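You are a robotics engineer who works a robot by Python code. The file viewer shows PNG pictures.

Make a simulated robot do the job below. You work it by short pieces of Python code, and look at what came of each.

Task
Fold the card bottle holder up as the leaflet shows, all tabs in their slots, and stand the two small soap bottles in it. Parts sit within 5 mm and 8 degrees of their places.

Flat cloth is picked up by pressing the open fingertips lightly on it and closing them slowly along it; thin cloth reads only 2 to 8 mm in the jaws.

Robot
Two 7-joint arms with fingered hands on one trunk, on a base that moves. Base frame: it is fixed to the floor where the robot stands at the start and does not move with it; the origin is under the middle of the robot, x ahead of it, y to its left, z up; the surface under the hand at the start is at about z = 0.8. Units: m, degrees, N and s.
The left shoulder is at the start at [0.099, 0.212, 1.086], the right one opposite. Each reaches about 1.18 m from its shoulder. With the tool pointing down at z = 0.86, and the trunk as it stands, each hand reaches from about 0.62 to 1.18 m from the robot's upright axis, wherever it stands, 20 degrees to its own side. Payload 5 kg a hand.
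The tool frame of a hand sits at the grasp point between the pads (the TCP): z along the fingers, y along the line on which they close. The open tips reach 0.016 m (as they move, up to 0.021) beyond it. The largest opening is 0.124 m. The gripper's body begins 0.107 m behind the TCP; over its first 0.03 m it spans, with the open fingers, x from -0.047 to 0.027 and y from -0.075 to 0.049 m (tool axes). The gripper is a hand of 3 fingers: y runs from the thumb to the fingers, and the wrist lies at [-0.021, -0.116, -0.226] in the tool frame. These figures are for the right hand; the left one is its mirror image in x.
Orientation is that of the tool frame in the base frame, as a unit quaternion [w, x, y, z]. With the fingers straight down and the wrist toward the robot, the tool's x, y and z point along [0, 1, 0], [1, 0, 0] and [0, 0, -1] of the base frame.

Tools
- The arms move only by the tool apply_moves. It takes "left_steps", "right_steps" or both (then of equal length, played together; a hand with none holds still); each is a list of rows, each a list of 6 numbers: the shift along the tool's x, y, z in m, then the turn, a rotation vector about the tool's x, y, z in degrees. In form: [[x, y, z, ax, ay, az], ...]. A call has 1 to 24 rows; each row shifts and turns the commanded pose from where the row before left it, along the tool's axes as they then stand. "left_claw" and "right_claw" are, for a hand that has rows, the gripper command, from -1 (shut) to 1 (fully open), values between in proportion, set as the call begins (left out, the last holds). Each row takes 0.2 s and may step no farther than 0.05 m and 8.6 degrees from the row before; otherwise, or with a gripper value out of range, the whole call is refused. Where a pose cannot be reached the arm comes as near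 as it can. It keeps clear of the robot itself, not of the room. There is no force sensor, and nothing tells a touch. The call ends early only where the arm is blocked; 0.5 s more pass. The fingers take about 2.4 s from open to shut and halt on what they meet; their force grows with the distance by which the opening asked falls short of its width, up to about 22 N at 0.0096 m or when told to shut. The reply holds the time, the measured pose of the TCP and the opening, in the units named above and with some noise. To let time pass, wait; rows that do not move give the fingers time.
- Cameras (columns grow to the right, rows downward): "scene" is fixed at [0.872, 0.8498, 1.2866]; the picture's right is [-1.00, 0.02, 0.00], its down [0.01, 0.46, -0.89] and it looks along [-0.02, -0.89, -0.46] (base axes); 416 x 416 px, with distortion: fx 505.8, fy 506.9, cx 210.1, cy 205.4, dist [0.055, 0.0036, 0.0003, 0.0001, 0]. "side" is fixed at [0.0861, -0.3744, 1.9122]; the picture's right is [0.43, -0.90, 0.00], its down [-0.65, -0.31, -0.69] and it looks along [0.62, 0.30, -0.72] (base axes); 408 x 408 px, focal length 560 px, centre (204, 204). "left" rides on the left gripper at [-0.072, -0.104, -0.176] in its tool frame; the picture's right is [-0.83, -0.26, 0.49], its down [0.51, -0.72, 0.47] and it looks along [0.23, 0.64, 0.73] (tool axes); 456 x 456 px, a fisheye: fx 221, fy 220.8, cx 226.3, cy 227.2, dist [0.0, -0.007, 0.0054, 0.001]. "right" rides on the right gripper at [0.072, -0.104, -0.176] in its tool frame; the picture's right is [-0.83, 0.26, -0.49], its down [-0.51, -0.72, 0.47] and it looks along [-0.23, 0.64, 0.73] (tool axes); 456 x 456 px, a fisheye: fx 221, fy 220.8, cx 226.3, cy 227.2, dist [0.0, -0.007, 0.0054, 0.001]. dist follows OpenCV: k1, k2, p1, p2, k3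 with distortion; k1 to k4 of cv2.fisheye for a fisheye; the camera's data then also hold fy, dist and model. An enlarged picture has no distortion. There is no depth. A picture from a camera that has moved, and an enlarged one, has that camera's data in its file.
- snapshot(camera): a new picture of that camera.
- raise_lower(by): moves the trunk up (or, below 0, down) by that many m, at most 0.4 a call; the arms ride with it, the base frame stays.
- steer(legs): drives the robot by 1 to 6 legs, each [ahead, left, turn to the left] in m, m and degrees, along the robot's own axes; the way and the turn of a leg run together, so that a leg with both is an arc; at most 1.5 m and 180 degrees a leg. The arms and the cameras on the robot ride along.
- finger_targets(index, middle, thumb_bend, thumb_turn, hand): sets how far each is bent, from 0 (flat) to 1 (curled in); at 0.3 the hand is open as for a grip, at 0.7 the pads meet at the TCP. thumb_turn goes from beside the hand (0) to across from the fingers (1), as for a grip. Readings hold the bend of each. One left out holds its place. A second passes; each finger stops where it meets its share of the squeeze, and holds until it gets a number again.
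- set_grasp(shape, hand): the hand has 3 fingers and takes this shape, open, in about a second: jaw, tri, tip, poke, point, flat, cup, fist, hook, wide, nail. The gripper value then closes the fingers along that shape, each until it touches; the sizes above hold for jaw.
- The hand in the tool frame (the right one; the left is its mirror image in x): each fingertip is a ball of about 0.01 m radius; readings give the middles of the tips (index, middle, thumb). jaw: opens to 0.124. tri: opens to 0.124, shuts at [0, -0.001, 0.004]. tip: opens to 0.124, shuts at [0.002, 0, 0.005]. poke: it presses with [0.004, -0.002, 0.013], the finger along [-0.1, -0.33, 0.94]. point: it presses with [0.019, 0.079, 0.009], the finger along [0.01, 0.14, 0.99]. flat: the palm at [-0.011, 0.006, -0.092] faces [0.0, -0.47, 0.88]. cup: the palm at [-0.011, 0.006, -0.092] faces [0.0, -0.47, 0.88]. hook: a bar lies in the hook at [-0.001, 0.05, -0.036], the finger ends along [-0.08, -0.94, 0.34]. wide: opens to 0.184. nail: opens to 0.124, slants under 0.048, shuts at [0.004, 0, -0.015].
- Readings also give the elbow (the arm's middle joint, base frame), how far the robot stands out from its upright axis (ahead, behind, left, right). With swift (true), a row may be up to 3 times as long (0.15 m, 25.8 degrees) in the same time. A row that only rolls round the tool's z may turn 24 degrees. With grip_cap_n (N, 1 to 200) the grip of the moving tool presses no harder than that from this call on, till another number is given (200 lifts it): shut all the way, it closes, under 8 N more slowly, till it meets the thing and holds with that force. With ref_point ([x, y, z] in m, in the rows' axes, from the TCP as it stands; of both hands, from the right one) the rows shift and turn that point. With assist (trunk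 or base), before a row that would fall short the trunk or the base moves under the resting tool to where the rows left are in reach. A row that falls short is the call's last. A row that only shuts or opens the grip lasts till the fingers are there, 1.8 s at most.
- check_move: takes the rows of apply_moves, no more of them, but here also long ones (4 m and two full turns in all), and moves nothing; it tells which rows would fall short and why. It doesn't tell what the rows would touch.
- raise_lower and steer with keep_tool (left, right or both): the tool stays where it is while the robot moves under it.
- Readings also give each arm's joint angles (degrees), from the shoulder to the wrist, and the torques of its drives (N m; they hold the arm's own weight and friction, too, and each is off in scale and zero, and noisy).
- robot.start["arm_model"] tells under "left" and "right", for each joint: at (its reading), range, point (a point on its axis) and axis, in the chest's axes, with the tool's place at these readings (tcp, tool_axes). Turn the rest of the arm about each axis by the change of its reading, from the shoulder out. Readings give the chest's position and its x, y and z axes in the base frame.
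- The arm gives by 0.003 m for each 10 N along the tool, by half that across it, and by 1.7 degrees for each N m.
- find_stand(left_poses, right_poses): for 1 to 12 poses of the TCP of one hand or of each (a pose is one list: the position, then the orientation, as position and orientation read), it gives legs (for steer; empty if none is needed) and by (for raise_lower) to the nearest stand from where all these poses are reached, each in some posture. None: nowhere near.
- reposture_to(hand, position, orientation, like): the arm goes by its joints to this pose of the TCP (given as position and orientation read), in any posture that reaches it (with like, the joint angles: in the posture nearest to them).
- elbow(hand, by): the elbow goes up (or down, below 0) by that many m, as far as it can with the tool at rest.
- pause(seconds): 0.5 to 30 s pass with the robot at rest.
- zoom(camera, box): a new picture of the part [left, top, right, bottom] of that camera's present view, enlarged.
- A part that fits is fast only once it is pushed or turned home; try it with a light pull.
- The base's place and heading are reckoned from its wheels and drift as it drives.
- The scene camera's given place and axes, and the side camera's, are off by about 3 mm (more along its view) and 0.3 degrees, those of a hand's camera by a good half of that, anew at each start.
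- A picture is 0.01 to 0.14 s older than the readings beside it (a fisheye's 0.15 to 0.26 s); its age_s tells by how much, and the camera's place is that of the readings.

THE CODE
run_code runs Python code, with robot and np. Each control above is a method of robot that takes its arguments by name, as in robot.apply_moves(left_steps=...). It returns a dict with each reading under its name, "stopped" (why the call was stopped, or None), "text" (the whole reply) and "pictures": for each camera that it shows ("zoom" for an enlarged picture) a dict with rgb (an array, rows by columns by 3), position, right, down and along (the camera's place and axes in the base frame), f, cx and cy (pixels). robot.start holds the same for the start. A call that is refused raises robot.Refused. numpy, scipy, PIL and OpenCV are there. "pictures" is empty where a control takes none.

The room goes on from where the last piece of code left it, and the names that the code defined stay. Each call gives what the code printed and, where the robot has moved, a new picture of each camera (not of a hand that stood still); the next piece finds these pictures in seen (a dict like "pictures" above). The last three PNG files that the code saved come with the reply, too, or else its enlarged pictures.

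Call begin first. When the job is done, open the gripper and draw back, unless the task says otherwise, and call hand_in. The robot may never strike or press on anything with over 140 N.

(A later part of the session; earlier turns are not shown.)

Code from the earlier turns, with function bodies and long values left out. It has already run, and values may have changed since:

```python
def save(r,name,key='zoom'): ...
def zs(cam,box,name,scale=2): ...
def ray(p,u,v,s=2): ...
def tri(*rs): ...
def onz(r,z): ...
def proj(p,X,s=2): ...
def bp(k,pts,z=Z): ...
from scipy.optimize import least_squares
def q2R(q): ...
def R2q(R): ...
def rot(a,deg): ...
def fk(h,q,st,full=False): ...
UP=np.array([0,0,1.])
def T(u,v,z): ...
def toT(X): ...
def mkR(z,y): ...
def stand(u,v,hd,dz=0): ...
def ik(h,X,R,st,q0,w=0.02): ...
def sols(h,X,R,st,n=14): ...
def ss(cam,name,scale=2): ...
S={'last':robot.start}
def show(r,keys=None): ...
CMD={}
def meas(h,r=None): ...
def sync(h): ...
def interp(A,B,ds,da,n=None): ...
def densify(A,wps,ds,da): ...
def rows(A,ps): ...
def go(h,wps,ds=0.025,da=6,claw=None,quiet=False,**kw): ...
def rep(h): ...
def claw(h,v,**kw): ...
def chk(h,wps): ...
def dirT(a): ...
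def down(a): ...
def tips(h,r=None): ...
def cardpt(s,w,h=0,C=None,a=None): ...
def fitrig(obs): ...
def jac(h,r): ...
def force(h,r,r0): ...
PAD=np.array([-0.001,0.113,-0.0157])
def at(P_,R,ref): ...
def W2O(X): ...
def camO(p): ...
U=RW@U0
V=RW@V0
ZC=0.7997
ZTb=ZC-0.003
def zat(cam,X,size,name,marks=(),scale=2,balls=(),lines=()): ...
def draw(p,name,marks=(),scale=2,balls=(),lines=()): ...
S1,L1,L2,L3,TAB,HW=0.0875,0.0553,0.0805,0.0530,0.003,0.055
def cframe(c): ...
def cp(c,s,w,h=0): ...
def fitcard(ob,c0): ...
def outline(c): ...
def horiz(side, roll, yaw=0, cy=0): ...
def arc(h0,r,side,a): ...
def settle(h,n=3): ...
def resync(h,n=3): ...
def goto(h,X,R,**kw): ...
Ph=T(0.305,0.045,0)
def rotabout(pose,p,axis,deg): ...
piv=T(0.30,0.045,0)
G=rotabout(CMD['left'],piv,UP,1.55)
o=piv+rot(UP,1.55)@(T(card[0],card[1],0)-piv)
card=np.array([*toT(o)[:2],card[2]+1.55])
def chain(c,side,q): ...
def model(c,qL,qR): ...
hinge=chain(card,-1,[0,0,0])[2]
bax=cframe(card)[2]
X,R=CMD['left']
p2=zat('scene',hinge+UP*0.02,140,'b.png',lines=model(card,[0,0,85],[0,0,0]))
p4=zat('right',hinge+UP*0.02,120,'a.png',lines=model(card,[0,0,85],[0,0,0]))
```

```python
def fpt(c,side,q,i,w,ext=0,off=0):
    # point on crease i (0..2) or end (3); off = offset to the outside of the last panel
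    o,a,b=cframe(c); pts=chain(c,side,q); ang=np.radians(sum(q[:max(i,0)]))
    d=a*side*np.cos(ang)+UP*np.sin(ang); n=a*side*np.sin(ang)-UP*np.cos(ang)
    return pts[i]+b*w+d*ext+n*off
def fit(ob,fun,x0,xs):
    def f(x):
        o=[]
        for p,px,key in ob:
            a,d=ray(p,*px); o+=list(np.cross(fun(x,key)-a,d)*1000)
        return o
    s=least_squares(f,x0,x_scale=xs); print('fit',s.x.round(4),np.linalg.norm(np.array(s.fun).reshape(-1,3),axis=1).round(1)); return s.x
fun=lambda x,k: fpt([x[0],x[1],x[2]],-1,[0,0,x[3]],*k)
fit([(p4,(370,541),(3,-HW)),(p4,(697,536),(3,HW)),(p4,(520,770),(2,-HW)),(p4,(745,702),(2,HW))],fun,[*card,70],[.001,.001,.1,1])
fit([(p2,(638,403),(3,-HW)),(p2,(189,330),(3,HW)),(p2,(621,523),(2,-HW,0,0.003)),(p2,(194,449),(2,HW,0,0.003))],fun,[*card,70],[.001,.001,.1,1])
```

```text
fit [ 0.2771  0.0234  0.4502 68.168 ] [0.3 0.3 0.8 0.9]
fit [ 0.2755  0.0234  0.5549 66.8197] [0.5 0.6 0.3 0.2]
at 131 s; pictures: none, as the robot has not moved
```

```python
card=np.array([0.2765,0.0234,0.5])
def pinchpose(c,side,q,i,d,depth=0.003,yaw=0):
    # pinch panel that starts at crease i (0: wall,1: top,2: end), d from that crease
    o,a,b=cframe(c); pts=chain(c,side,q); ang=sum(q[:i+1]); an=np.radians(ang)
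    dd=a*side*np.cos(an)+UP*np.sin(an); n=a*side*np.sin(an)-UP*np.cos(an)
    return (pts[i]+dd*d+b*(-HW+depth)+n*0.003, horiz(side,ang,yaw,c[2]))
G=pinchpose(card,-1,[0,0,68],2,0.033)
bax=cframe(card)[2]; hinge=chain(card,-1,[0,0,0])[2]
goto('left',G[0]-bax*0.035,G[1],ds=0.01,da=5)
go('left',[G],ds=0.008)
claw('left',-1)
go('left',[rotabout(G,hinge,bax,a-68) for a in range(72,133,4)],da=5)
print(S['last']['left_fingertips'])
p2=zat('scene',hinge+UP*0.02,140,'b.png',lines=model(card,[0,0,130],[0,0,0]))
p3=zat('left',hinge+UP*0.02,140,'c.png',lines=model(card,[0,0,130],[0,0,0]))
p4=zat('right',hinge+UP*0.02,100,'a.png',lines=model(card,[0,0,130],[0,0,0]))
```

```text
left T [ 0.0392 -0.0649  0.8279] err mm [ 0.4  0.7 -1.3] deg [-0.4  0.3 -0.2] w 0.0398 q [28, 39, -7, 121, -48, 9, 16] elb [-0.24 -0.7   0.73]
left T [ 0.0386 -0.0305  0.8284] err mm [ 0.   0.2 -0.8] deg [-0.4  0.3 -0.2] w 0.0398 q [33, 39, -10, 117, -47, 10, 16] elb [-0.24 -0.66  0.73]
left w 0.0002 [0.7, 0.7, 0.7, 1.0] [[-0.0099, 0.0102, 0.0055], [0.0149, 0.0076, 0.0047], [0.0005, -0.0092, 0.0032]] None
left T [ 0.0718 -0.0321  0.828 ] err mm [-1.7 -1.8  1.8] deg [-0.   0.3 -0.4] w 0.0002 q [105, 66, -94, 127, 2, -35, -47] elb [-0.37 -0.48  1.03]
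[[-0.0069, 0.009, 0.0039], [0.0164, 0.0056, 0.0041], [-0.0009, -0.0085, 0.0035]]
at 141 s; pictures: scene, right, left, side, b.png, c.png, a.png
```

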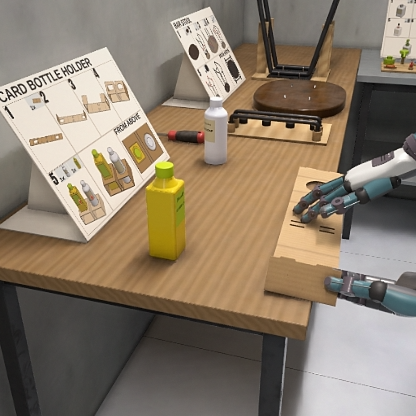

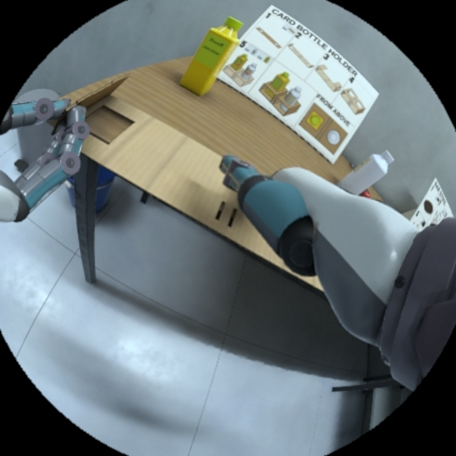

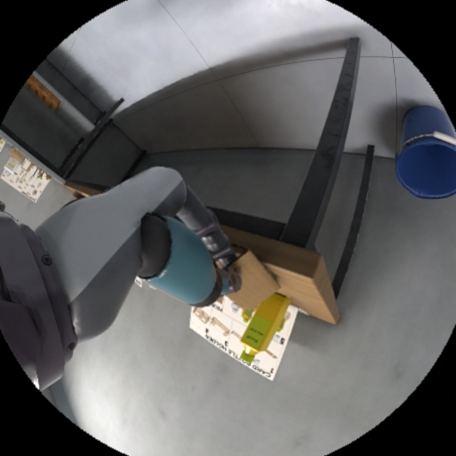

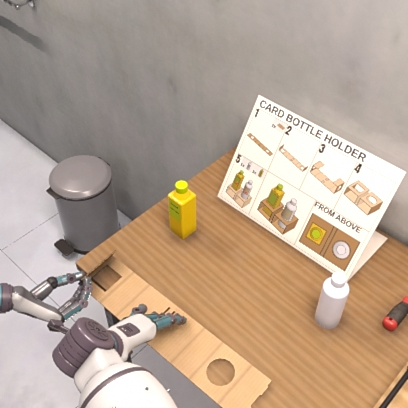

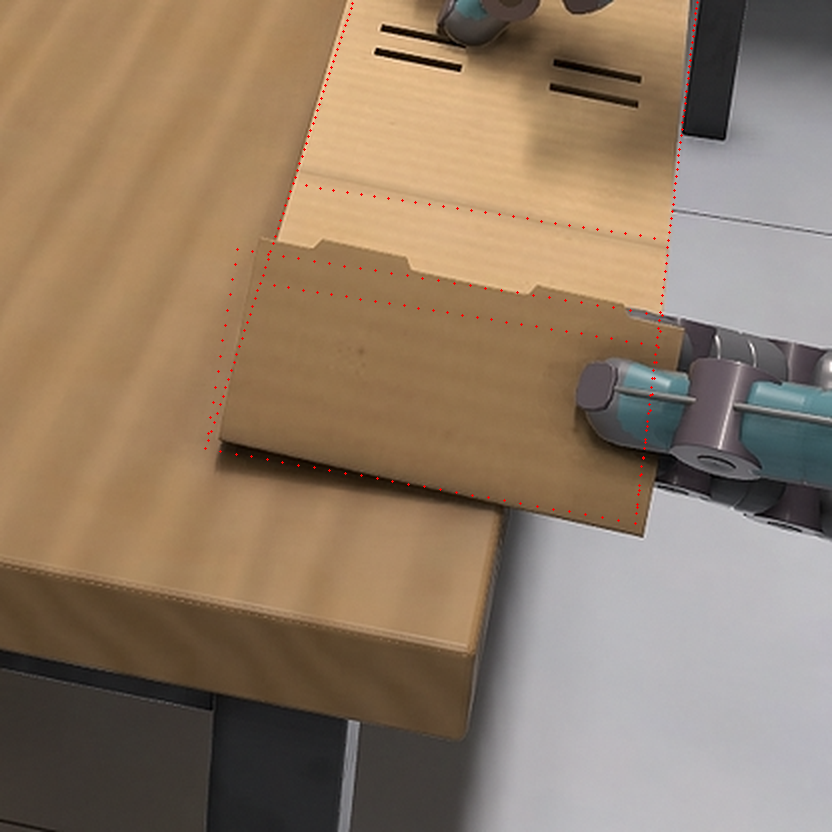

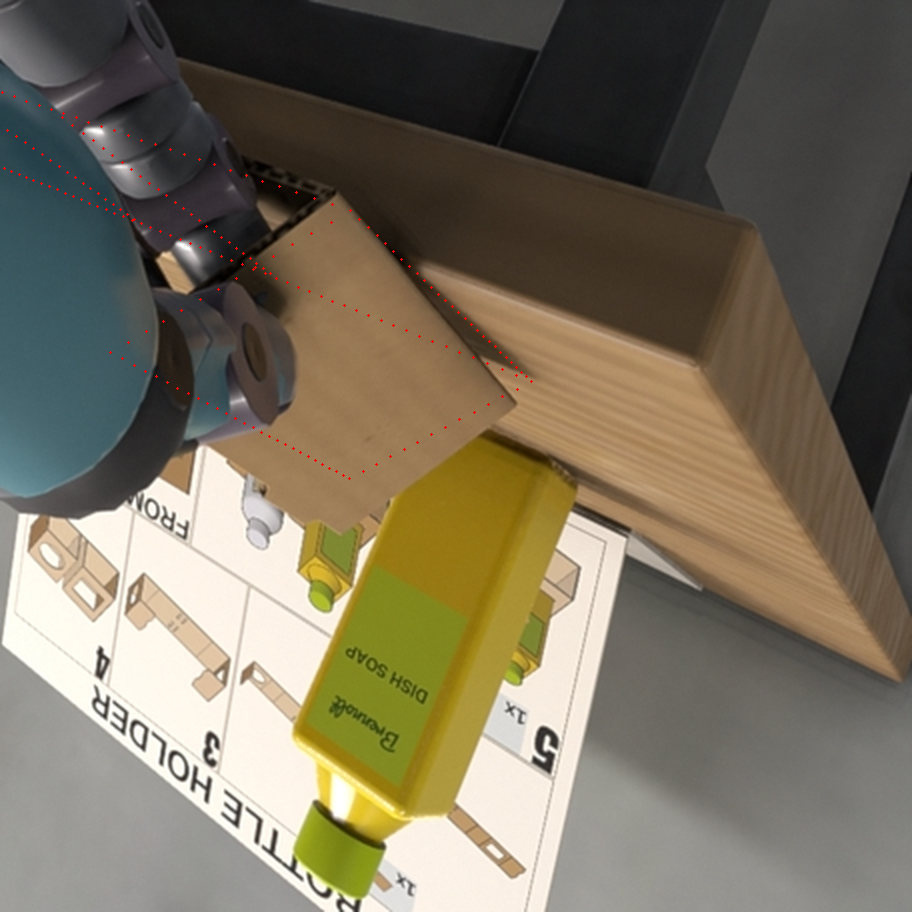

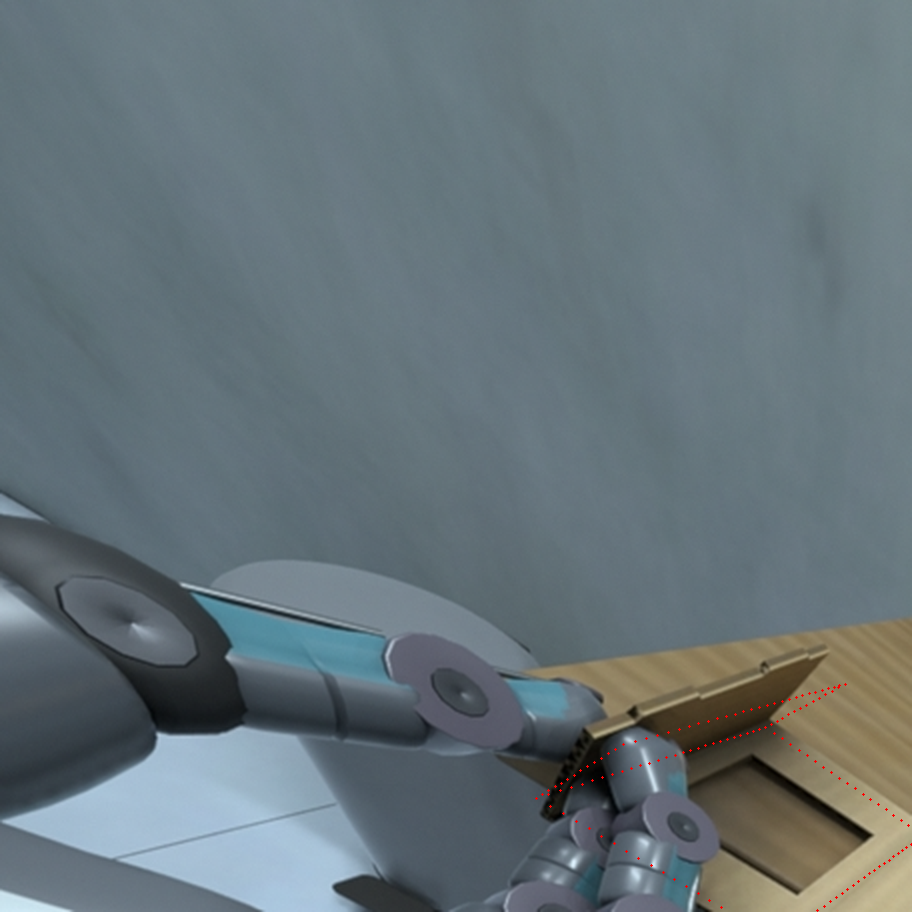

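```python
def fun5(x,k):
    X=fpt([x[0],x[1],x[2]],-1,[0,0,x[3]],*k); e=T(0,0,ZTb); return e+rot(U,x[4])@(X-e)
fit([(p4,(590,738),(3,-HW)),(p4,(829,651),(3,HW)),(p4,(554,812),(2,-HW)),(p4,(772,724),(2,HW)),(p2,(685,328),(3,-HW,0,.003)),(p2,(259,238),(3,HW,0,.003)),(p2,(642,536),(2,-HW,0,0.003)),(p2,(220,438),(2,HW,0,0.003)),(p3,(336,194),(2,-HW,0,.003)),(p3,(517,404),(2,HW,0,.003))],fun5,[*card,125,0],[.001,.001,.1,1,1])
go('left',[rotabout(G,hinge,bax,a-68) for a in range(128,89,-4)],da=5)
claw('left',-0.45)
X,R=CMD['left']; go('left',[(X-V*0.045,R)],ds=0.01)
p2=zat('scene',hinge+UP*0.02,140,'b.png',lines=model(card,[0,0,85],[0,0,0]))
p4=zat('right',hinge+UP*0.02,100,'a.png',lines=model(card,[0,0,85],[0,0,0]))
```

```text
fit [  0.2791   0.0237   1.0204 121.3004   4.6608] [1.3 0.5 2.6 2.6 1.6 2.7 0.5 1.4 4.1 3.9]
left T [ 0.0508 -0.0312  0.8323] err mm [-1.  -0.7 -0.5] deg [-0.3 -0.   0.1] w 0.0002 q [59, 65, -47, 122, -49, -12, 17] elb [-0.37 -0.57  0.91]
left w 0.0359 [0.59, 0.59, 0.58, 1.0] [[-0.0087, 0.0265, 0.0051], [0.015, 0.0268, 0.005], [0.0002, -0.0275, 0.0034]] None
left T [ 0.0512 -0.0762  0.8303] err mm [-0.6 -0.7 -2.5] deg [-0.4  0.1  0.2] w 0.0359 q [52, 69, -44, 127, -53, -15, 20] elb [-0.38 -0.6   0.93]
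at 147 s; pictures: scene, left, side, b.png, a.png
```

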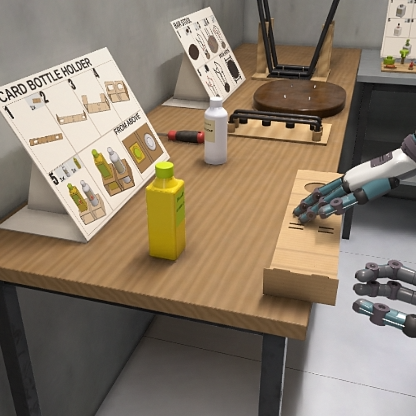

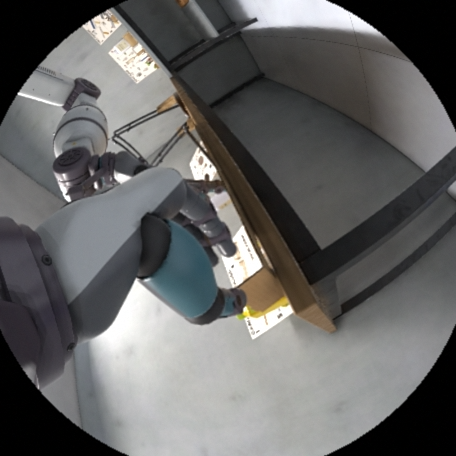

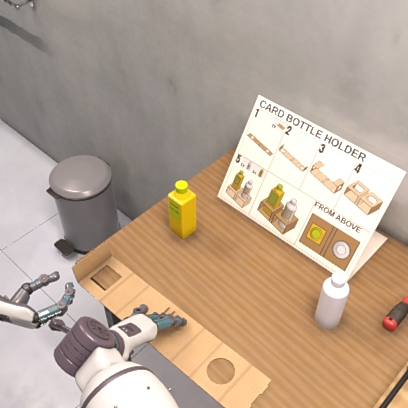

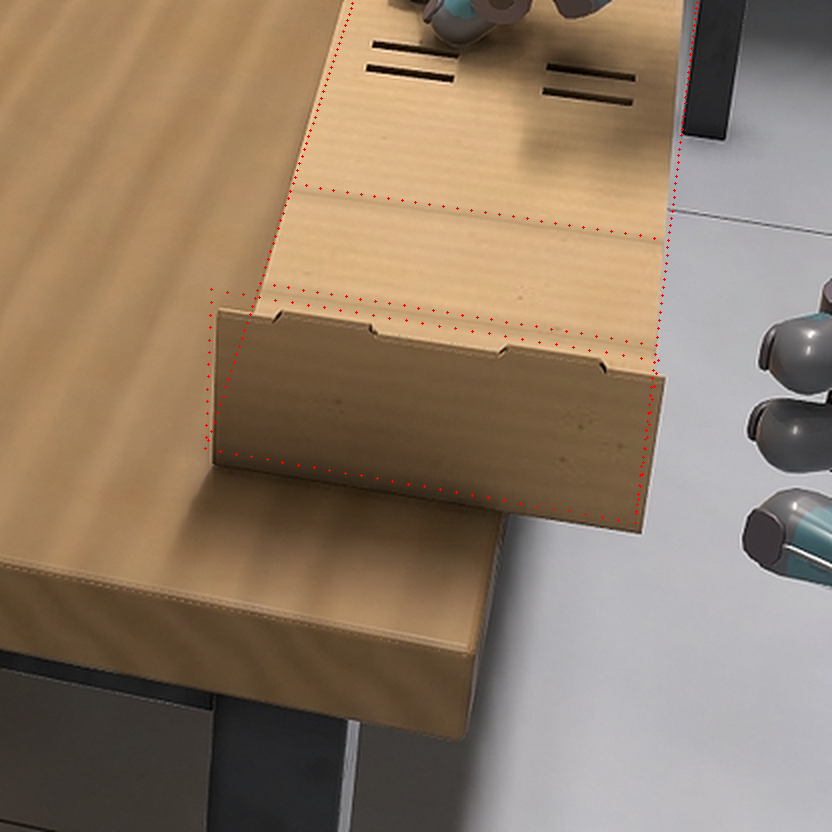

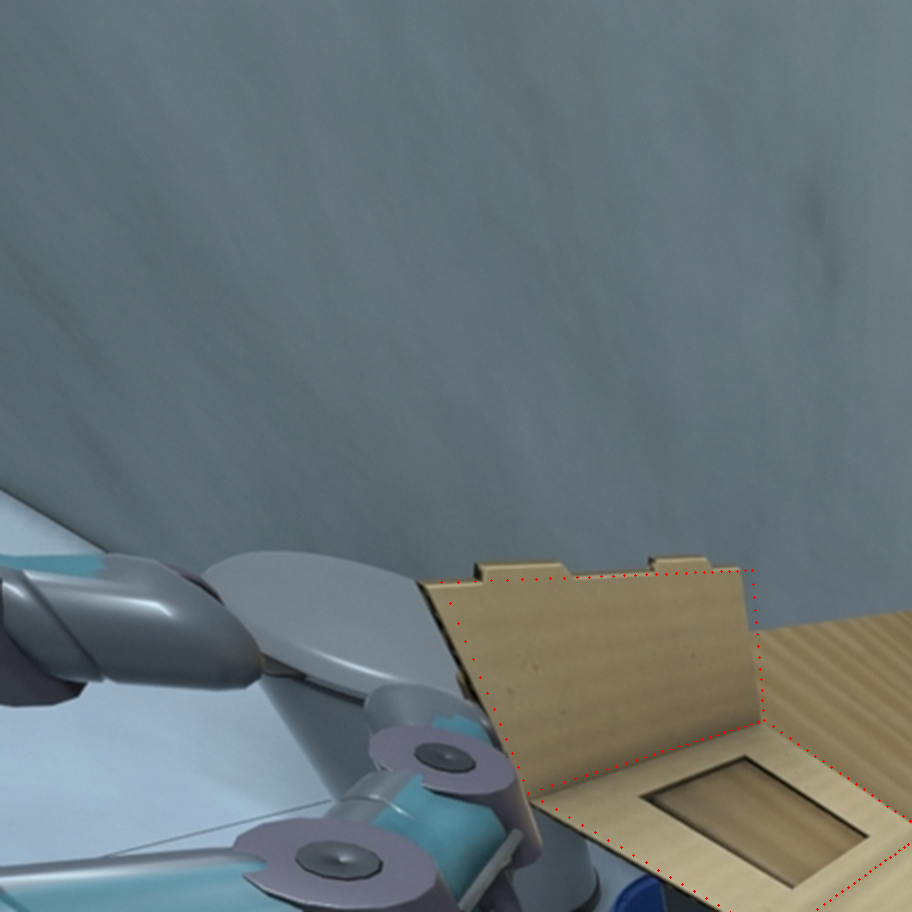

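```python
x1=fit([(p4,(426,586),(3,-HW)),(p4,(740,569),(3,HW)),(p4,(533,800),(2,-HW)),(p4,(762,721),(2,HW))],fun,[*card,70],[.001,.001,.1,1])
x2=fit([(p2,(665,376),(3,-HW,0,.003)),(p2,(217,310),(3,HW,0,.003)),(p2,(642,533),(2,-HW,0,0.003)),(p2,(213,463),(2,HW,0,0.003)),(p2,(414,62),(0,0.028,-S1,0)),(p2,(589,85),(0,-0.028,-S1,0))],fun,[*card,70],[.001,.001,.1,1])
```

```text
fit [ 0.2782  0.026   1.7606 80.7694] [0.7 0.8 0.6 0.7]
fit [ 0.275   0.0259  1.727  82.9265] [0.4 0.4 0.5 0.8 0.7 0.9]
at 147 s; pictures: none, as the robot has not moved
```

```python
card=np.array([0.277,0.026,1.75]); qL=[0,0,81]; qR=[0,0,0]
go('right',[at(Ph+UP*0.85,down(90),PAD)],ds=0.006); 
go('right',[(T(0.42,-0.05,0.93),down(90))],ds=0.02)
r=robot.set_grasp(shape='jaw',hand='right'); S['last']=r; resync('right',1)
stt=S['last']
Xr=T(0.55,-0.09,0.80)
for q in sols('right',Xr,horiz(1,0),stt,10): print(q.round(0),toT(fk('right',q,stt,True)[2][3]).round(2))
hR=T(0.277+0.2233,-0.03,ZC)
preR=[(T(0.60,-0.03,0.98),down(90)),(T(0.62,-0.05,0.92),rot(U,45)@down(90)),(T(0.60,-0.09,0.82),horiz(1,0)),(Xr,horiz(1,0))]
chk('right',preR+[(arc(hR,0.033,1,a),horiz(1,a)) for a in (0,30,60,90,120,135)])
```

```text
right T [ 0.3037 -0.0666  0.8346] err mm [-0.3  1.4  0.3] deg [-0.4 -0.2  0.1] w 0.0523 q [119, 39, -90, 119, -133, 84, -98] elb [ 0.75 -0.3   1.07]
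right T [ 0.4188 -0.052   0.9316] err mm [-1.2 -2.   1.6] deg [-0.5 -0.1  0.1] w 0.0522 q [126, 52, -84, 120, -122, 81, -111] elb [ 0.83 -0.37  1.11]
[ 23.  22.  -6. 112.  39.  32. -24.] [ 0.66 -0.75  0.67]
[ 23.   9.   4. 112.   9.  27.   2.] [ 0.56 -0.76  0.64]
[ 24.   0.  11. 112. -17.  27.  24.] [ 0.48 -0.75  0.63]
[  27.  -10.   20.  112.  139.  -33. -136.] [ 0.4  -0.72  0.64]
[ 23.  22.  -5. 112.  39.  32. -23.] [ 0.65 -0.75  0.67]
[ 25.  -2.  13. 112. -24.  28.  30.] [ 0.47 -0.74  0.63]
[ 24.  29. -12. 112.  52.  38. -33.] [ 0.71 -0.74  0.69]
[ 23.   6.   7. 112.  -2.  26.  11.] [ 0.53 -0.75  0.64]
right hand would fall short: row 3, 4, 5, 6, 7, 8, 9, 10 (row 3: joint 5, 7 at its end (1 is at the shoulder); short by 0.055 m and 23.0 degrees; another posture of the arm reaches the last pose; with assist the robot looks for a place from which the rows are in reach)
right fingertips at the last pose, as now bent (base frame): [[0.561, -0.129, 0.77], [0.568, -0.109, 0.783], [0.529, -0.217, 0.872]]
at 155 s; pictures: scene, right, side
```

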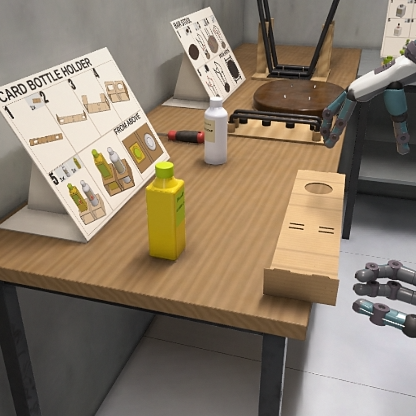

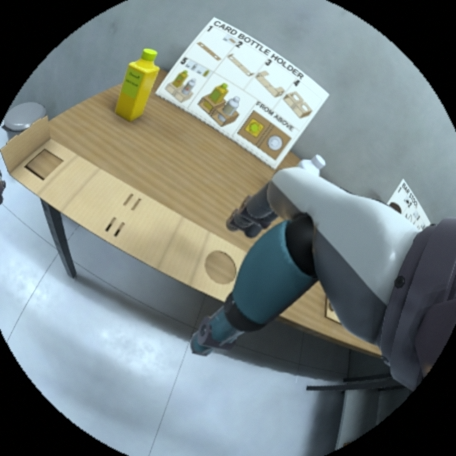

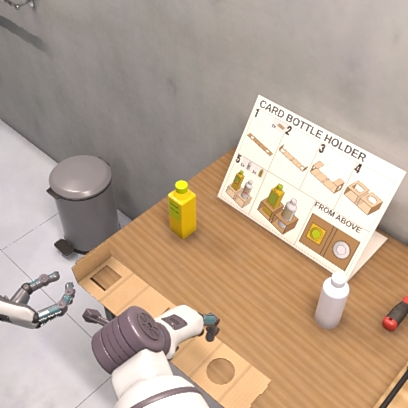

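```python
wp=[(T(0.58,-0.03,1.05),down(90)),(T(0.62,-0.02,1.08),rot(U,50)@down(90))]
chk('right',wp)
go('right',wp,claw=-0.35)
stt=S['last']; q0=np.array(stt['right_joint angles'],float)
tg=(T(0.62,-0.05,1.05),rot(U,70)@down(90))
for q in sols('right',*tg,stt,10):
    P_=np.array([toT(fk('right',q0+(q-q0)*t,stt)[0]) for t in np.linspace(0,1,11)])
    print(q.round(0),toT(fk('right',q,stt,True)[2][3]).round(2),P_.min(0).round(2),P_.max(0).round(2))
```

```text
every row is in reach
right fingertips at the last pose, as now bent (base frame): [[0.555, -0.313, 1.126], [0.551, -0.337, 1.13], [0.466, -0.291, 1.022]]
right T [ 0.6197 -0.0201  1.0784] err mm [-0.3 -0.1 -1.6] deg [0.1 0.4 0. ] w 0.0401 q [66, 67, -17, 130, -162, 53, -123] elb [ 0.92 -0.57  0.96]
[ 45.  21.  14. 133.  20. -38.   6.] [ 0.66 -0.58  0.68] [ 0.43 -0.15  1.05] [ 0.66 -0.02  1.29]
[ 41.  62.  -6. 133. -24. -40.  80.] [ 0.9  -0.64  0.89] [ 0.46 -0.11  1.05] [ 0.62 -0.02  1.19]
[ 50.   5.  22. 133.  32. -46. -17.] [ 0.54 -0.54  0.66] [ 0.42 -0.18  1.05] [ 0.71 -0.02  1.33]
[ 47.  73. -17. 133. -32. -46.  96.] [ 0.93 -0.63  0.97] [ 0.46 -0.11  1.05] [ 0.62 -0.02  1.18]
[ 42.  66.  -9. 133. -28. -42.  87.] [ 0.91 -0.64  0.92] [ 0.46 -0.11  1.05] [ 0.62 -0.02  1.19]
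[ 45.  20.  15. 133.  21. -38.   5.] [ 0.65 -0.58  0.67] [ 0.42 -0.16  1.05] [ 0.66 -0.02  1.29]
[ 40.  44.   4. 133.  -6. -35.  49.] [ 0.81 -0.63  0.77] [ 0.44 -0.13  1.05] [ 0.62 -0.02  1.23]
[ 43.  31.  10. 133.  10. -35.  24.] [ 0.73 -0.61  0.71] [ 0.43 -0.14  1.05] [ 0.64 -0.02  1.26]
[ 44.  26.  12. 133.  14. -36.  16.] [ 0.7  -0.6   0.69] [ 0.43 -0.15  1.05] [ 0.65 -0.02  1.27]
[ 47.  13.  18. 133.  27. -41.  -6.] [ 0.6  -0.56  0.66] [ 0.42 -0.17  1.05] [ 0.69 -0.02  1.31]
at 162 s; pictures: scene, right, side
```

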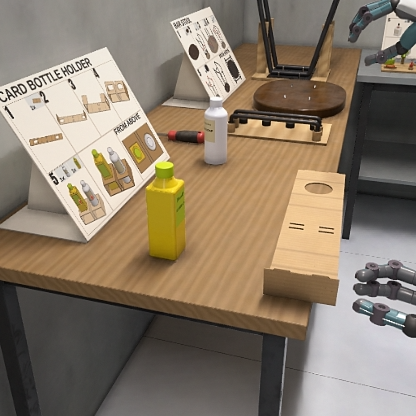

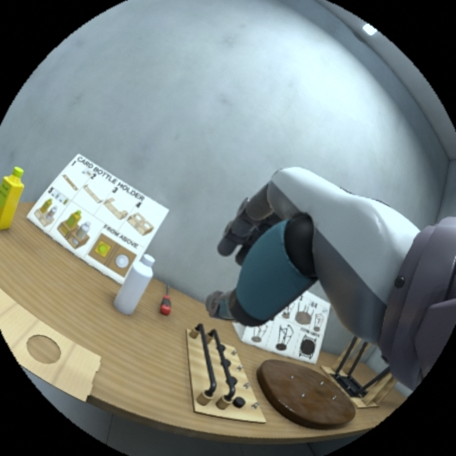

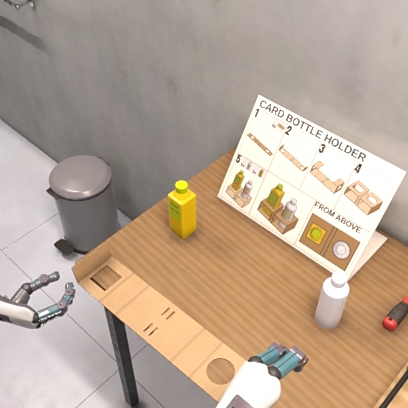

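```python
r=robot.reposture_to(hand='right',position=[float(v) for v in tg[0]],orientation=R2q(tg[1]),like=[40,44,4,133,-6,-35,49]); show(r); resync('right',2)
wp=[(T(0.61,-0.08,0.92),horiz(1,0)),(T(0.58,-0.09,0.80),horiz(1,0))]
chk('right',wp+[(arc(hR,0.033,1,a),horiz(1,a)) for a in (0,30,60,90,120,135)])
go('right',wp)
```

```text
Traceback (most recent call last):
  File "code49", line 2, in <module>
    r=robot.reposture_to(hand='right',position=[float(v) for v in tg[0]],orientation=R2q(tg[1]),like=[40,44,4,133,-6,-35,49]); show(r); resync('right',2)
Refused: it found no way there; nothing moved
at 162 s; pictures: scene, side
```

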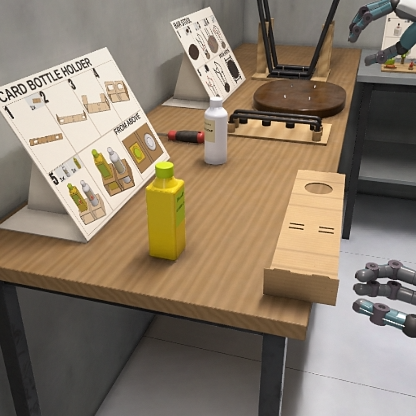

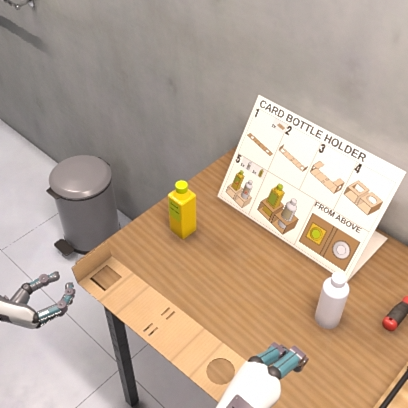

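```python
stt=S['last']; q0=np.array(stt['right_joint angles'],float)
wp=[]
for q6 in (40,27,14):
    q=q0.copy(); q[5]=q6; q[0]-=(53-q6)*0.3; wp.append(fk('right',q,stt)); print(toT(wp[-1][0]))
chk('right',wp); go('right',wp)
stt=S['last']; q0=np.array(stt['right_joint angles'],float); q=q0.copy(); q[4]+=180; q[5]*=-1; q[6]+=180
P_=np.array([toT(fk('right',q0+(q-q0)*t,stt)[0]) for t in np.linspace(0,1,11)]); print(q,P_.min(0),P_.max(0))
r=robot.reposture_to(hand='right',position=stt['right_position'],orientation=stt['right_orientation'],like=[float(v) for v in q]); show(r); resync('right',2)
wp=[(T(0.61,-0.08,0.92),horiz(1,0)),(T(0.58,-0.09,0.80),horiz(1,0))]
chk('right',wp+[(arc(hR,0.033,1,a),horiz(1,a)) for a in (0,30,60,90,120,135)])
```

```text
[ 0.5731 -0.0242  1.0654]
[ 0.5284 -0.0407  1.0527]
[ 0.4882 -0.0678  1.0419]
every row is in reach
right fingertips at the last pose, as now bent (base frame): [[0.522, -0.154, 1.065], [0.528, -0.178, 1.064], [0.493, -0.168, 1.012]]
right T [ 0.488  -0.0674  1.0397] err mm [-0.2  0.4 -2.2] deg [ 0.2 -0.4  0.2] w 0.0401 q [52, 63, -12, 130, -149, 17, -139] elb [ 0.9 -0.6  0.9]
[ 51.9  63.1 -12.4 129.7  31.4 -16.6  41.3] [ 0.443  -0.1268  1.0417] [ 0.5417 -0.0428  1.1778]
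left T [ 0.051  -0.0759  0.8303] w 0.0359 q [52.0, 69.0, -44.0, 127.0, -53.0, -15.0, 20.0] elb [-0.38 -0.6   0.93]
right T [ 0.4873 -0.0679  1.0386] w 0.0401 q [52.0, 63.0, -13.0, 130.0, 30.0, -17.0, 43.0] elb [ 0.9 -0.6  0.9]
every row is in reach
right fingertips at the last pose, as now bent (base frame): [[0.554, -0.154, 0.797], [0.56, -0.138, 0.814], [0.54, -0.189, 0.846]]
at 171 s; pictures: scene, right, side
```

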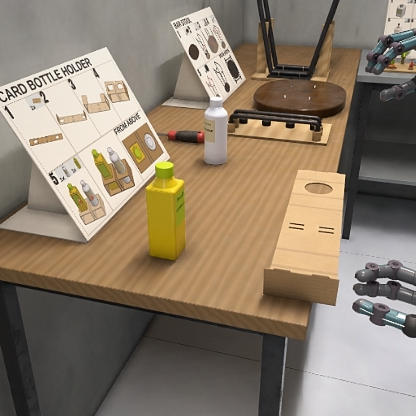

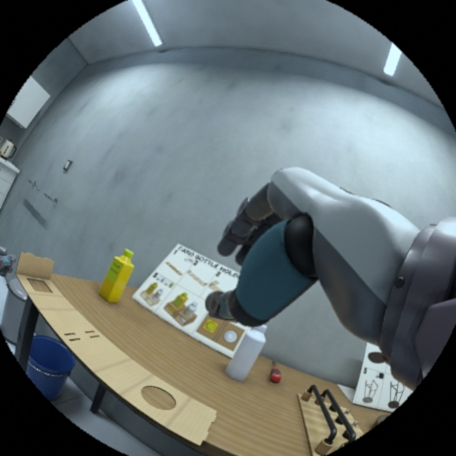

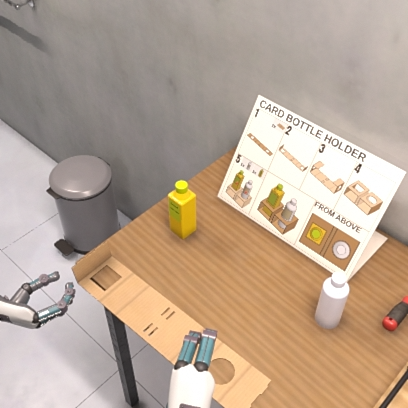

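```python
go('right',wp)
G=(cp(card,-0.04,-HW+0.005,-0.003),horiz(-1,0,0,card[2])); bax=cframe(card)[2]
go('left',[(T(0.12,-0.085,0.81),horiz(-1,45))]); goto('left',G[0]-bax*0.04,G[1])
p1=zat('scene',T(0.2,0.0,0.8),220,'a.png',lines=model(card,qL,qR))
go('left',[G],ds=0.008)
p3=zat('left',G[0],140,'c.png',lines=model(card,qL,qR))
p2=zat('side',G[0],100,'b.png',lines=model(card,qL,qR))
```

```text
right T [ 0.5805 -0.0877  0.8025] err mm [0.5 2.3 2.5] deg [-0.1  0.  -0.2] w 0.0401 q [24, 6, 11, 111, -8, 27, 19] elb [ 0.53 -0.75  0.64]
left T [ 0.1197 -0.0841  0.8074] err mm [-0.3  0.9 -2.6] deg [-0.1  0.1 -0.1] w 0.0359 q [39, 47, -37, 119, -108, -31, 91] elb [-0.28 -0.63  0.77]
left T [ 0.2389 -0.0654  0.7962] err mm [-0.9 -0.2 -0.5] deg [ 0.2 -0.3 -0.1] w 0.0359 q [43, 21, -44, 107, -110, -54, 111] elb [-0.09 -0.6   0.66]
left T [ 0.2373 -0.0247  0.7969] err mm [-1.2  0.5  0.2] deg [ 0.2 -0.3 -0.1] w 0.0359 q [47, 20, -44, 102, -110, -53, 113] elb [-0.09 -0.57  0.67]
at 181 s; pictures: scene, right, left, side, a.png, c.png, b.png
```

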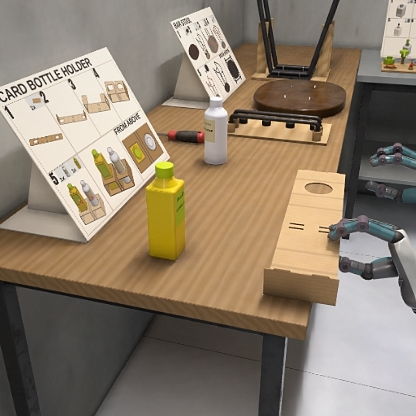

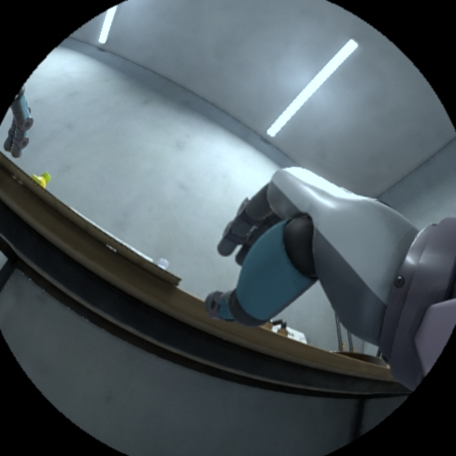

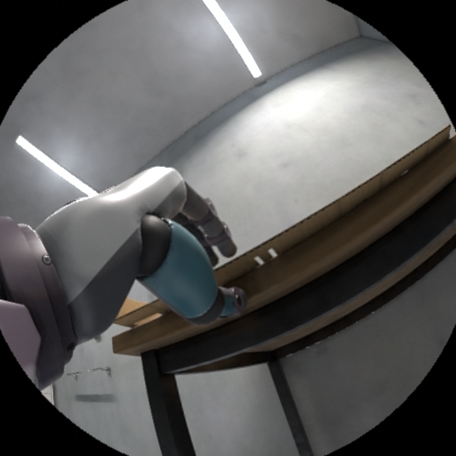

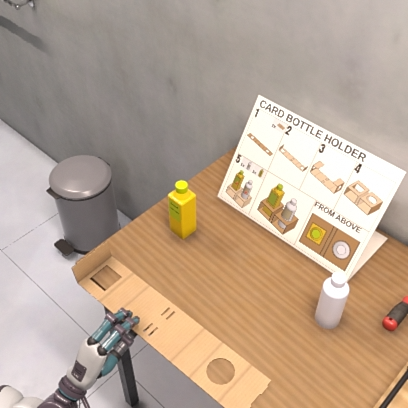

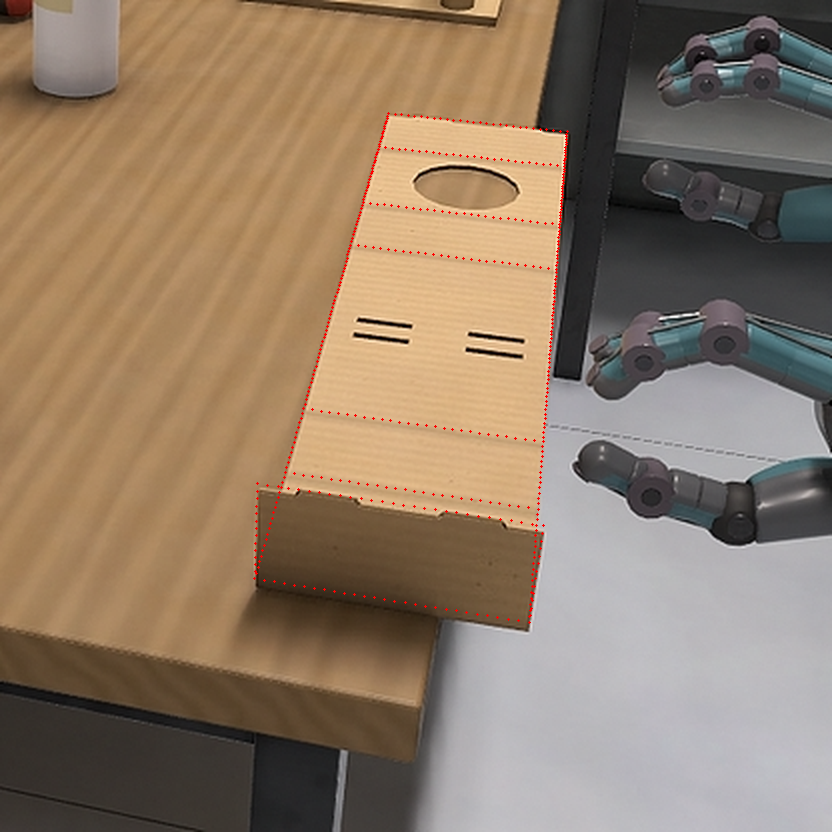

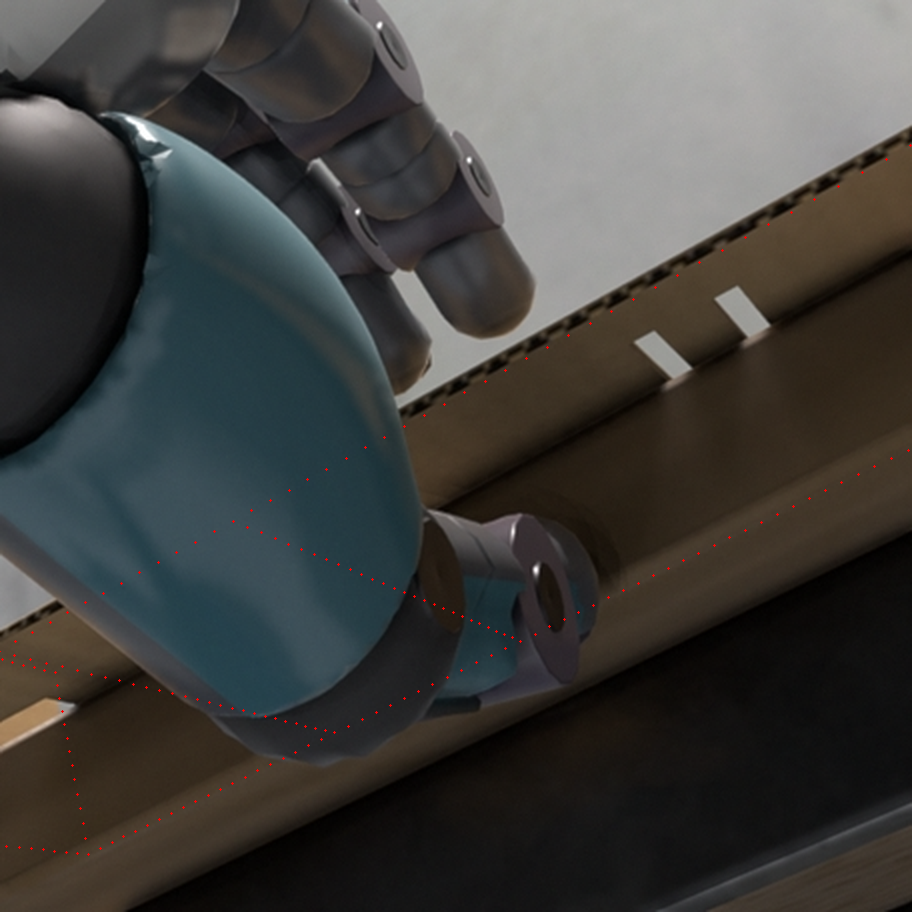

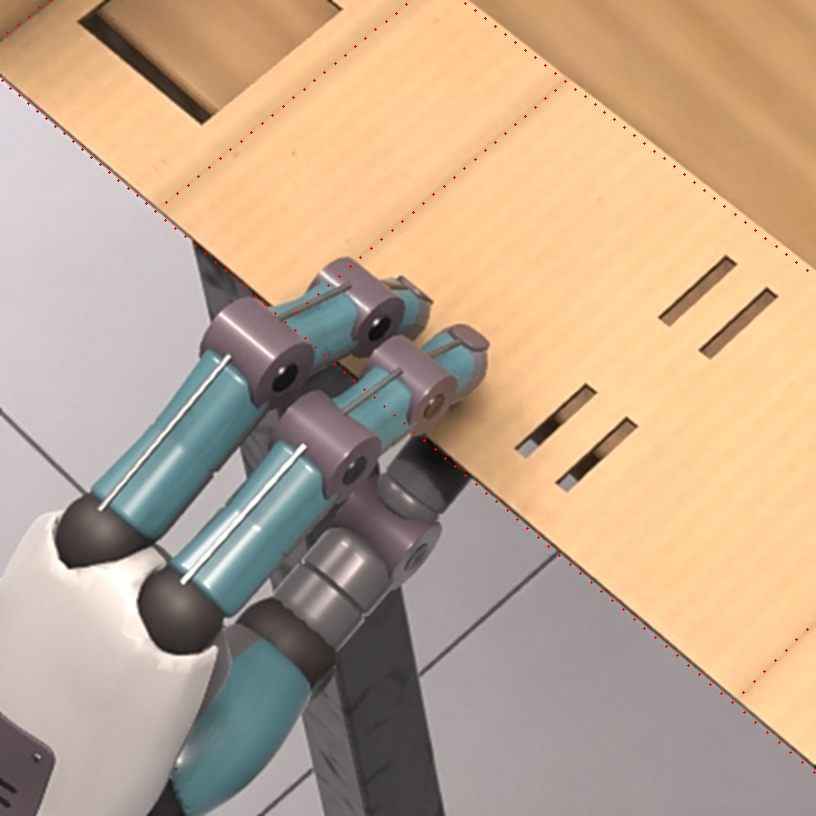

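```python
G=(G[0]+UP*0.001,G[1]); go('left',[G]); claw('left',-1)
G2=rotabout(G,T(card[0],card[1],0),UP,-1.75); G2=(G2[0]-V*0.006,G2[1])
go('left',[G2],ds=0.002,da=0.5)
card=np.array([0.277,0.020,0])
Gr=pinchpose(card,1,[0,0,0],2,0.033,0.003); Gr=(Gr[0]+UP*0.001,Gr[1])
goto('right',Gr[0]-V*0.04,Gr[1])
p1=zat('scene',T(0.2,0.0,0.8),220,'a.png',lines=model(card,qL,qR))
p3=zat('right',Gr[0],140,'c.png',lines=model(card,qL,qR))
p2=zat('side',T(0.42,0.02,0.8),140,'b.png',lines=model(card,qL,qR))
```

```text
left T [ 0.2386 -0.0257  0.7972] err mm [ 0.1 -0.5 -0.5] deg [ 0.2 -0.3 -0.1] w 0.0359 q [47, 20, -44, 102, -110, -52, 113] elb [-0.09 -0.57  0.66]
left w 0.0038 [0.7, 0.69, 0.71, 1.0] [[-0.0077, 0.011, 0.0045], [0.0162, 0.0114, 0.0037], [0.0, -0.006, 0.0023]] None
left T [ 0.2376 -0.0315  0.7975] err mm [ 0.6 -1.5 -0.2] deg [-0.2 -0.2  0.1] w 0.0039 q [46, 21, -44, 103, -110, -52, 114] elb [-0.1  -0.58  0.67]
right T [ 0.5326 -0.0732  0.7984] err mm [-0.7 -1.2  0.7] deg [-0.1 -0.2 -0.2] w 0.0401 q [26, 2, 8, 110, -10, 27, 16] elb [ 0.5  -0.73  0.63]
at 188 s; pictures: scene, right, left, side, a.png, c.png, b.png
```

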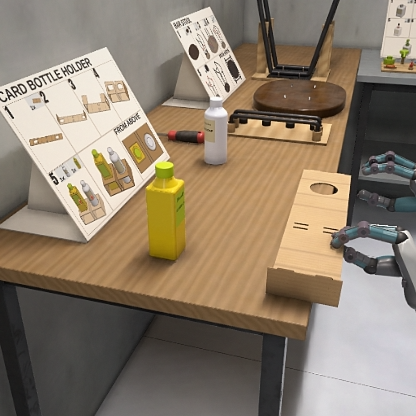

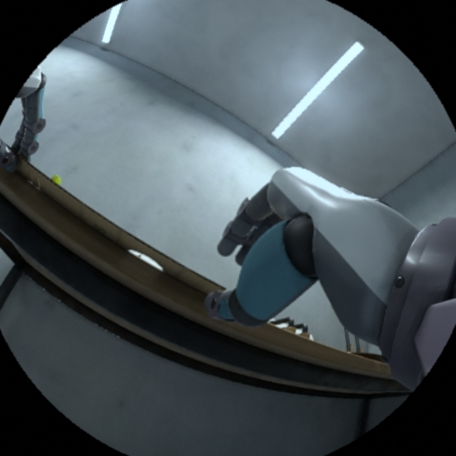

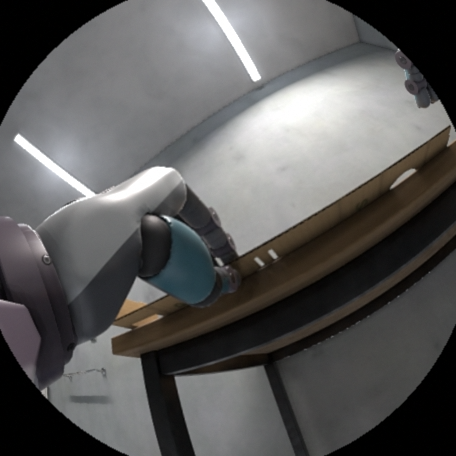

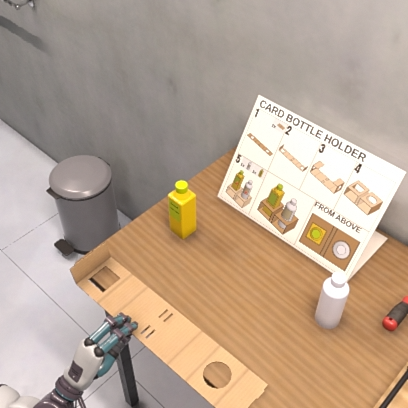

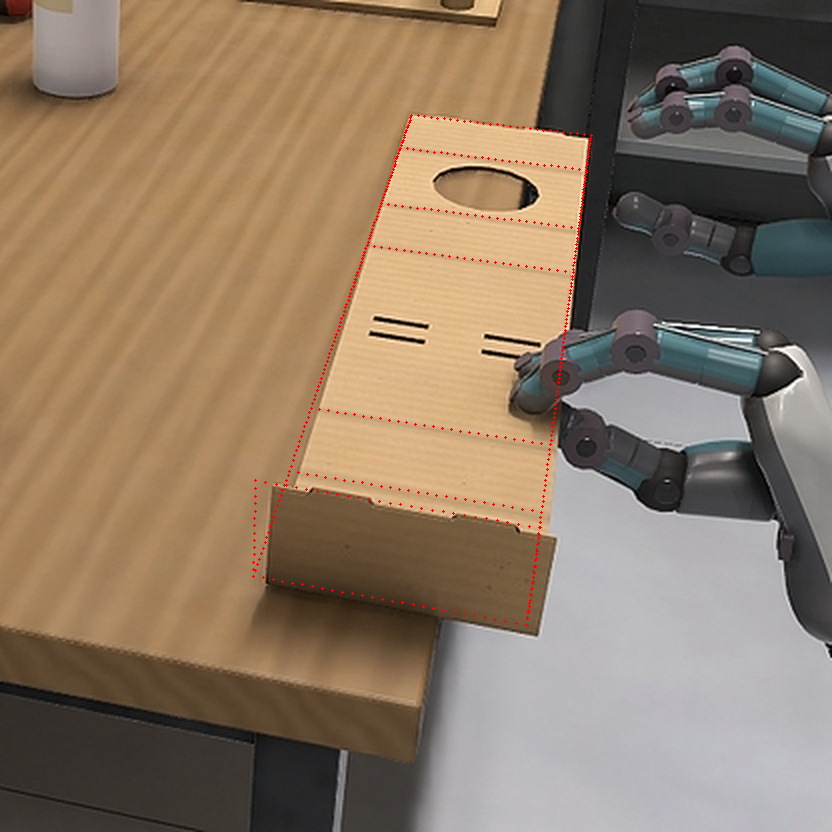

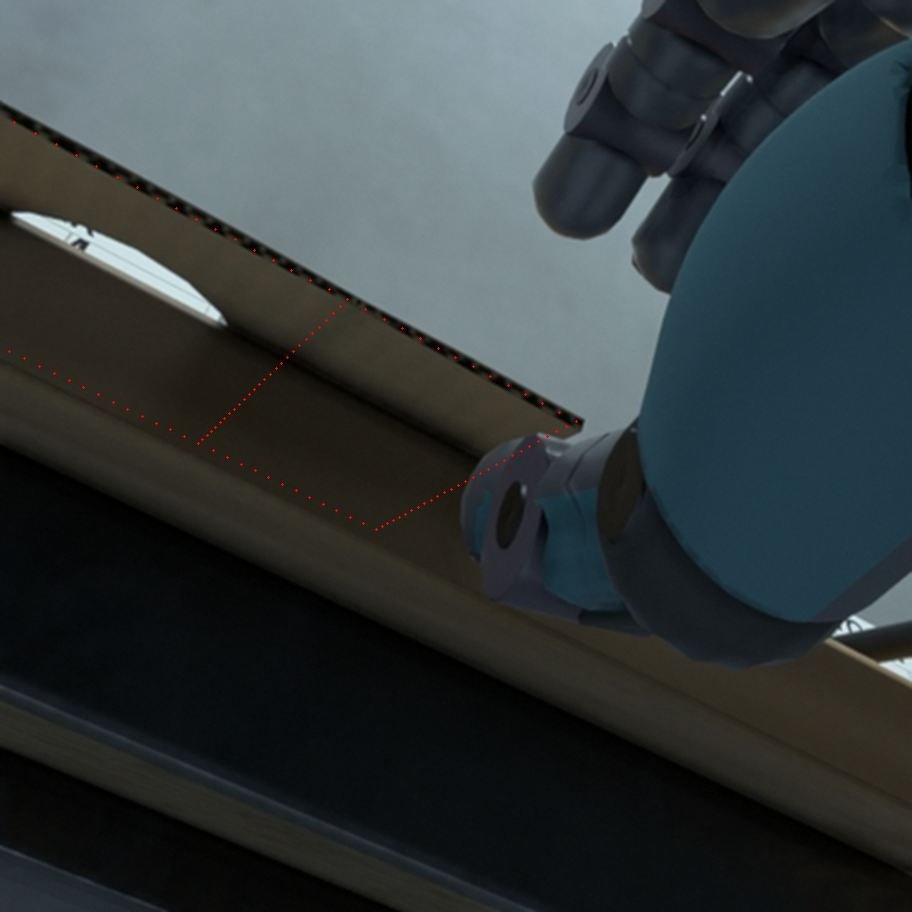

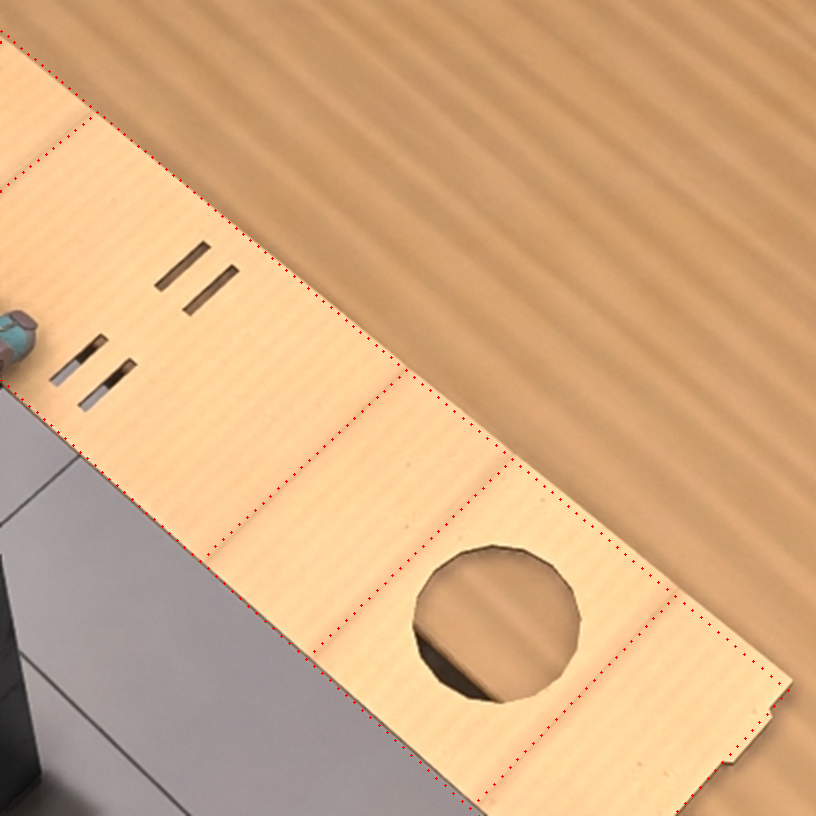

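```python
card=np.array([0.2785,0.019,0.6]); bax=cframe(card)[2]
Gr=pinchpose(card,1,[0,0,0],2,0.033,0.002); Gr=(Gr[0]+UP*0.0005,Gr[1])
go('right',[Gr],ds=0.008); claw('right',-1)
hinge=chain(card,1,[0,0,0])[2]
go('right',[rotabout(Gr,hinge,bax,-a) for a in range(5,61,5)],da=5)
p1=zat('scene',hinge,90,'a.png',lines=model(card,qL,[0,0,55]))
go('right',[rotabout(Gr,hinge,bax,-a) for a in range(65,131,5)],da=5); print(S['last']['right_fingertips'])
p2=zat('scene',hinge,90,'b.png',lines=model(card,qL,[0,0,125]))
p3=zat('right',hinge+UP*0.02,140,'c.png',lines=model(card,qL,[0,0,125]))
```

```text
right T [ 0.5378 -0.0308  0.7994] err mm [2.5 0.5 2.2] deg [-0.1  0.  -0.2] w 0.0401 q [31, 3, 7, 106, -10, 26, 16] elb [ 0.51 -0.69  0.63]
right w 0.0031 [0.7, 0.7, 0.71, 1.0] [[0.0069, 0.0106, 0.0045], [-0.0147, 0.0112, 0.004], [0.0002, -0.0076, 0.0016]] None
right T [ 0.5231 -0.0326  0.8298] err mm [ 2.1 -1.1  2.8] deg [ 0.2 -0.6  0.3] w 0.0018 q [32, 36, -6, 114, -32, 15, 7] elb [ 0.75 -0.68  0.72]
right T [ 0.4829 -0.0339  0.83  ] err mm [-0.1 -2.   3.4] deg [ 0.3 -0.3  0. ] w 0.0023 q [105, 69, -94, 126, 2, -29, -46] elb [ 0.91 -0.5   1.03]
[[0.0068, 0.0109, 0.0054], [-0.0143, 0.009, 0.0037], [-0.0007, -0.0068, 0.002]]
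at 199 s; pictures: scene, right, left, side, a.png, b.png, c.png
```

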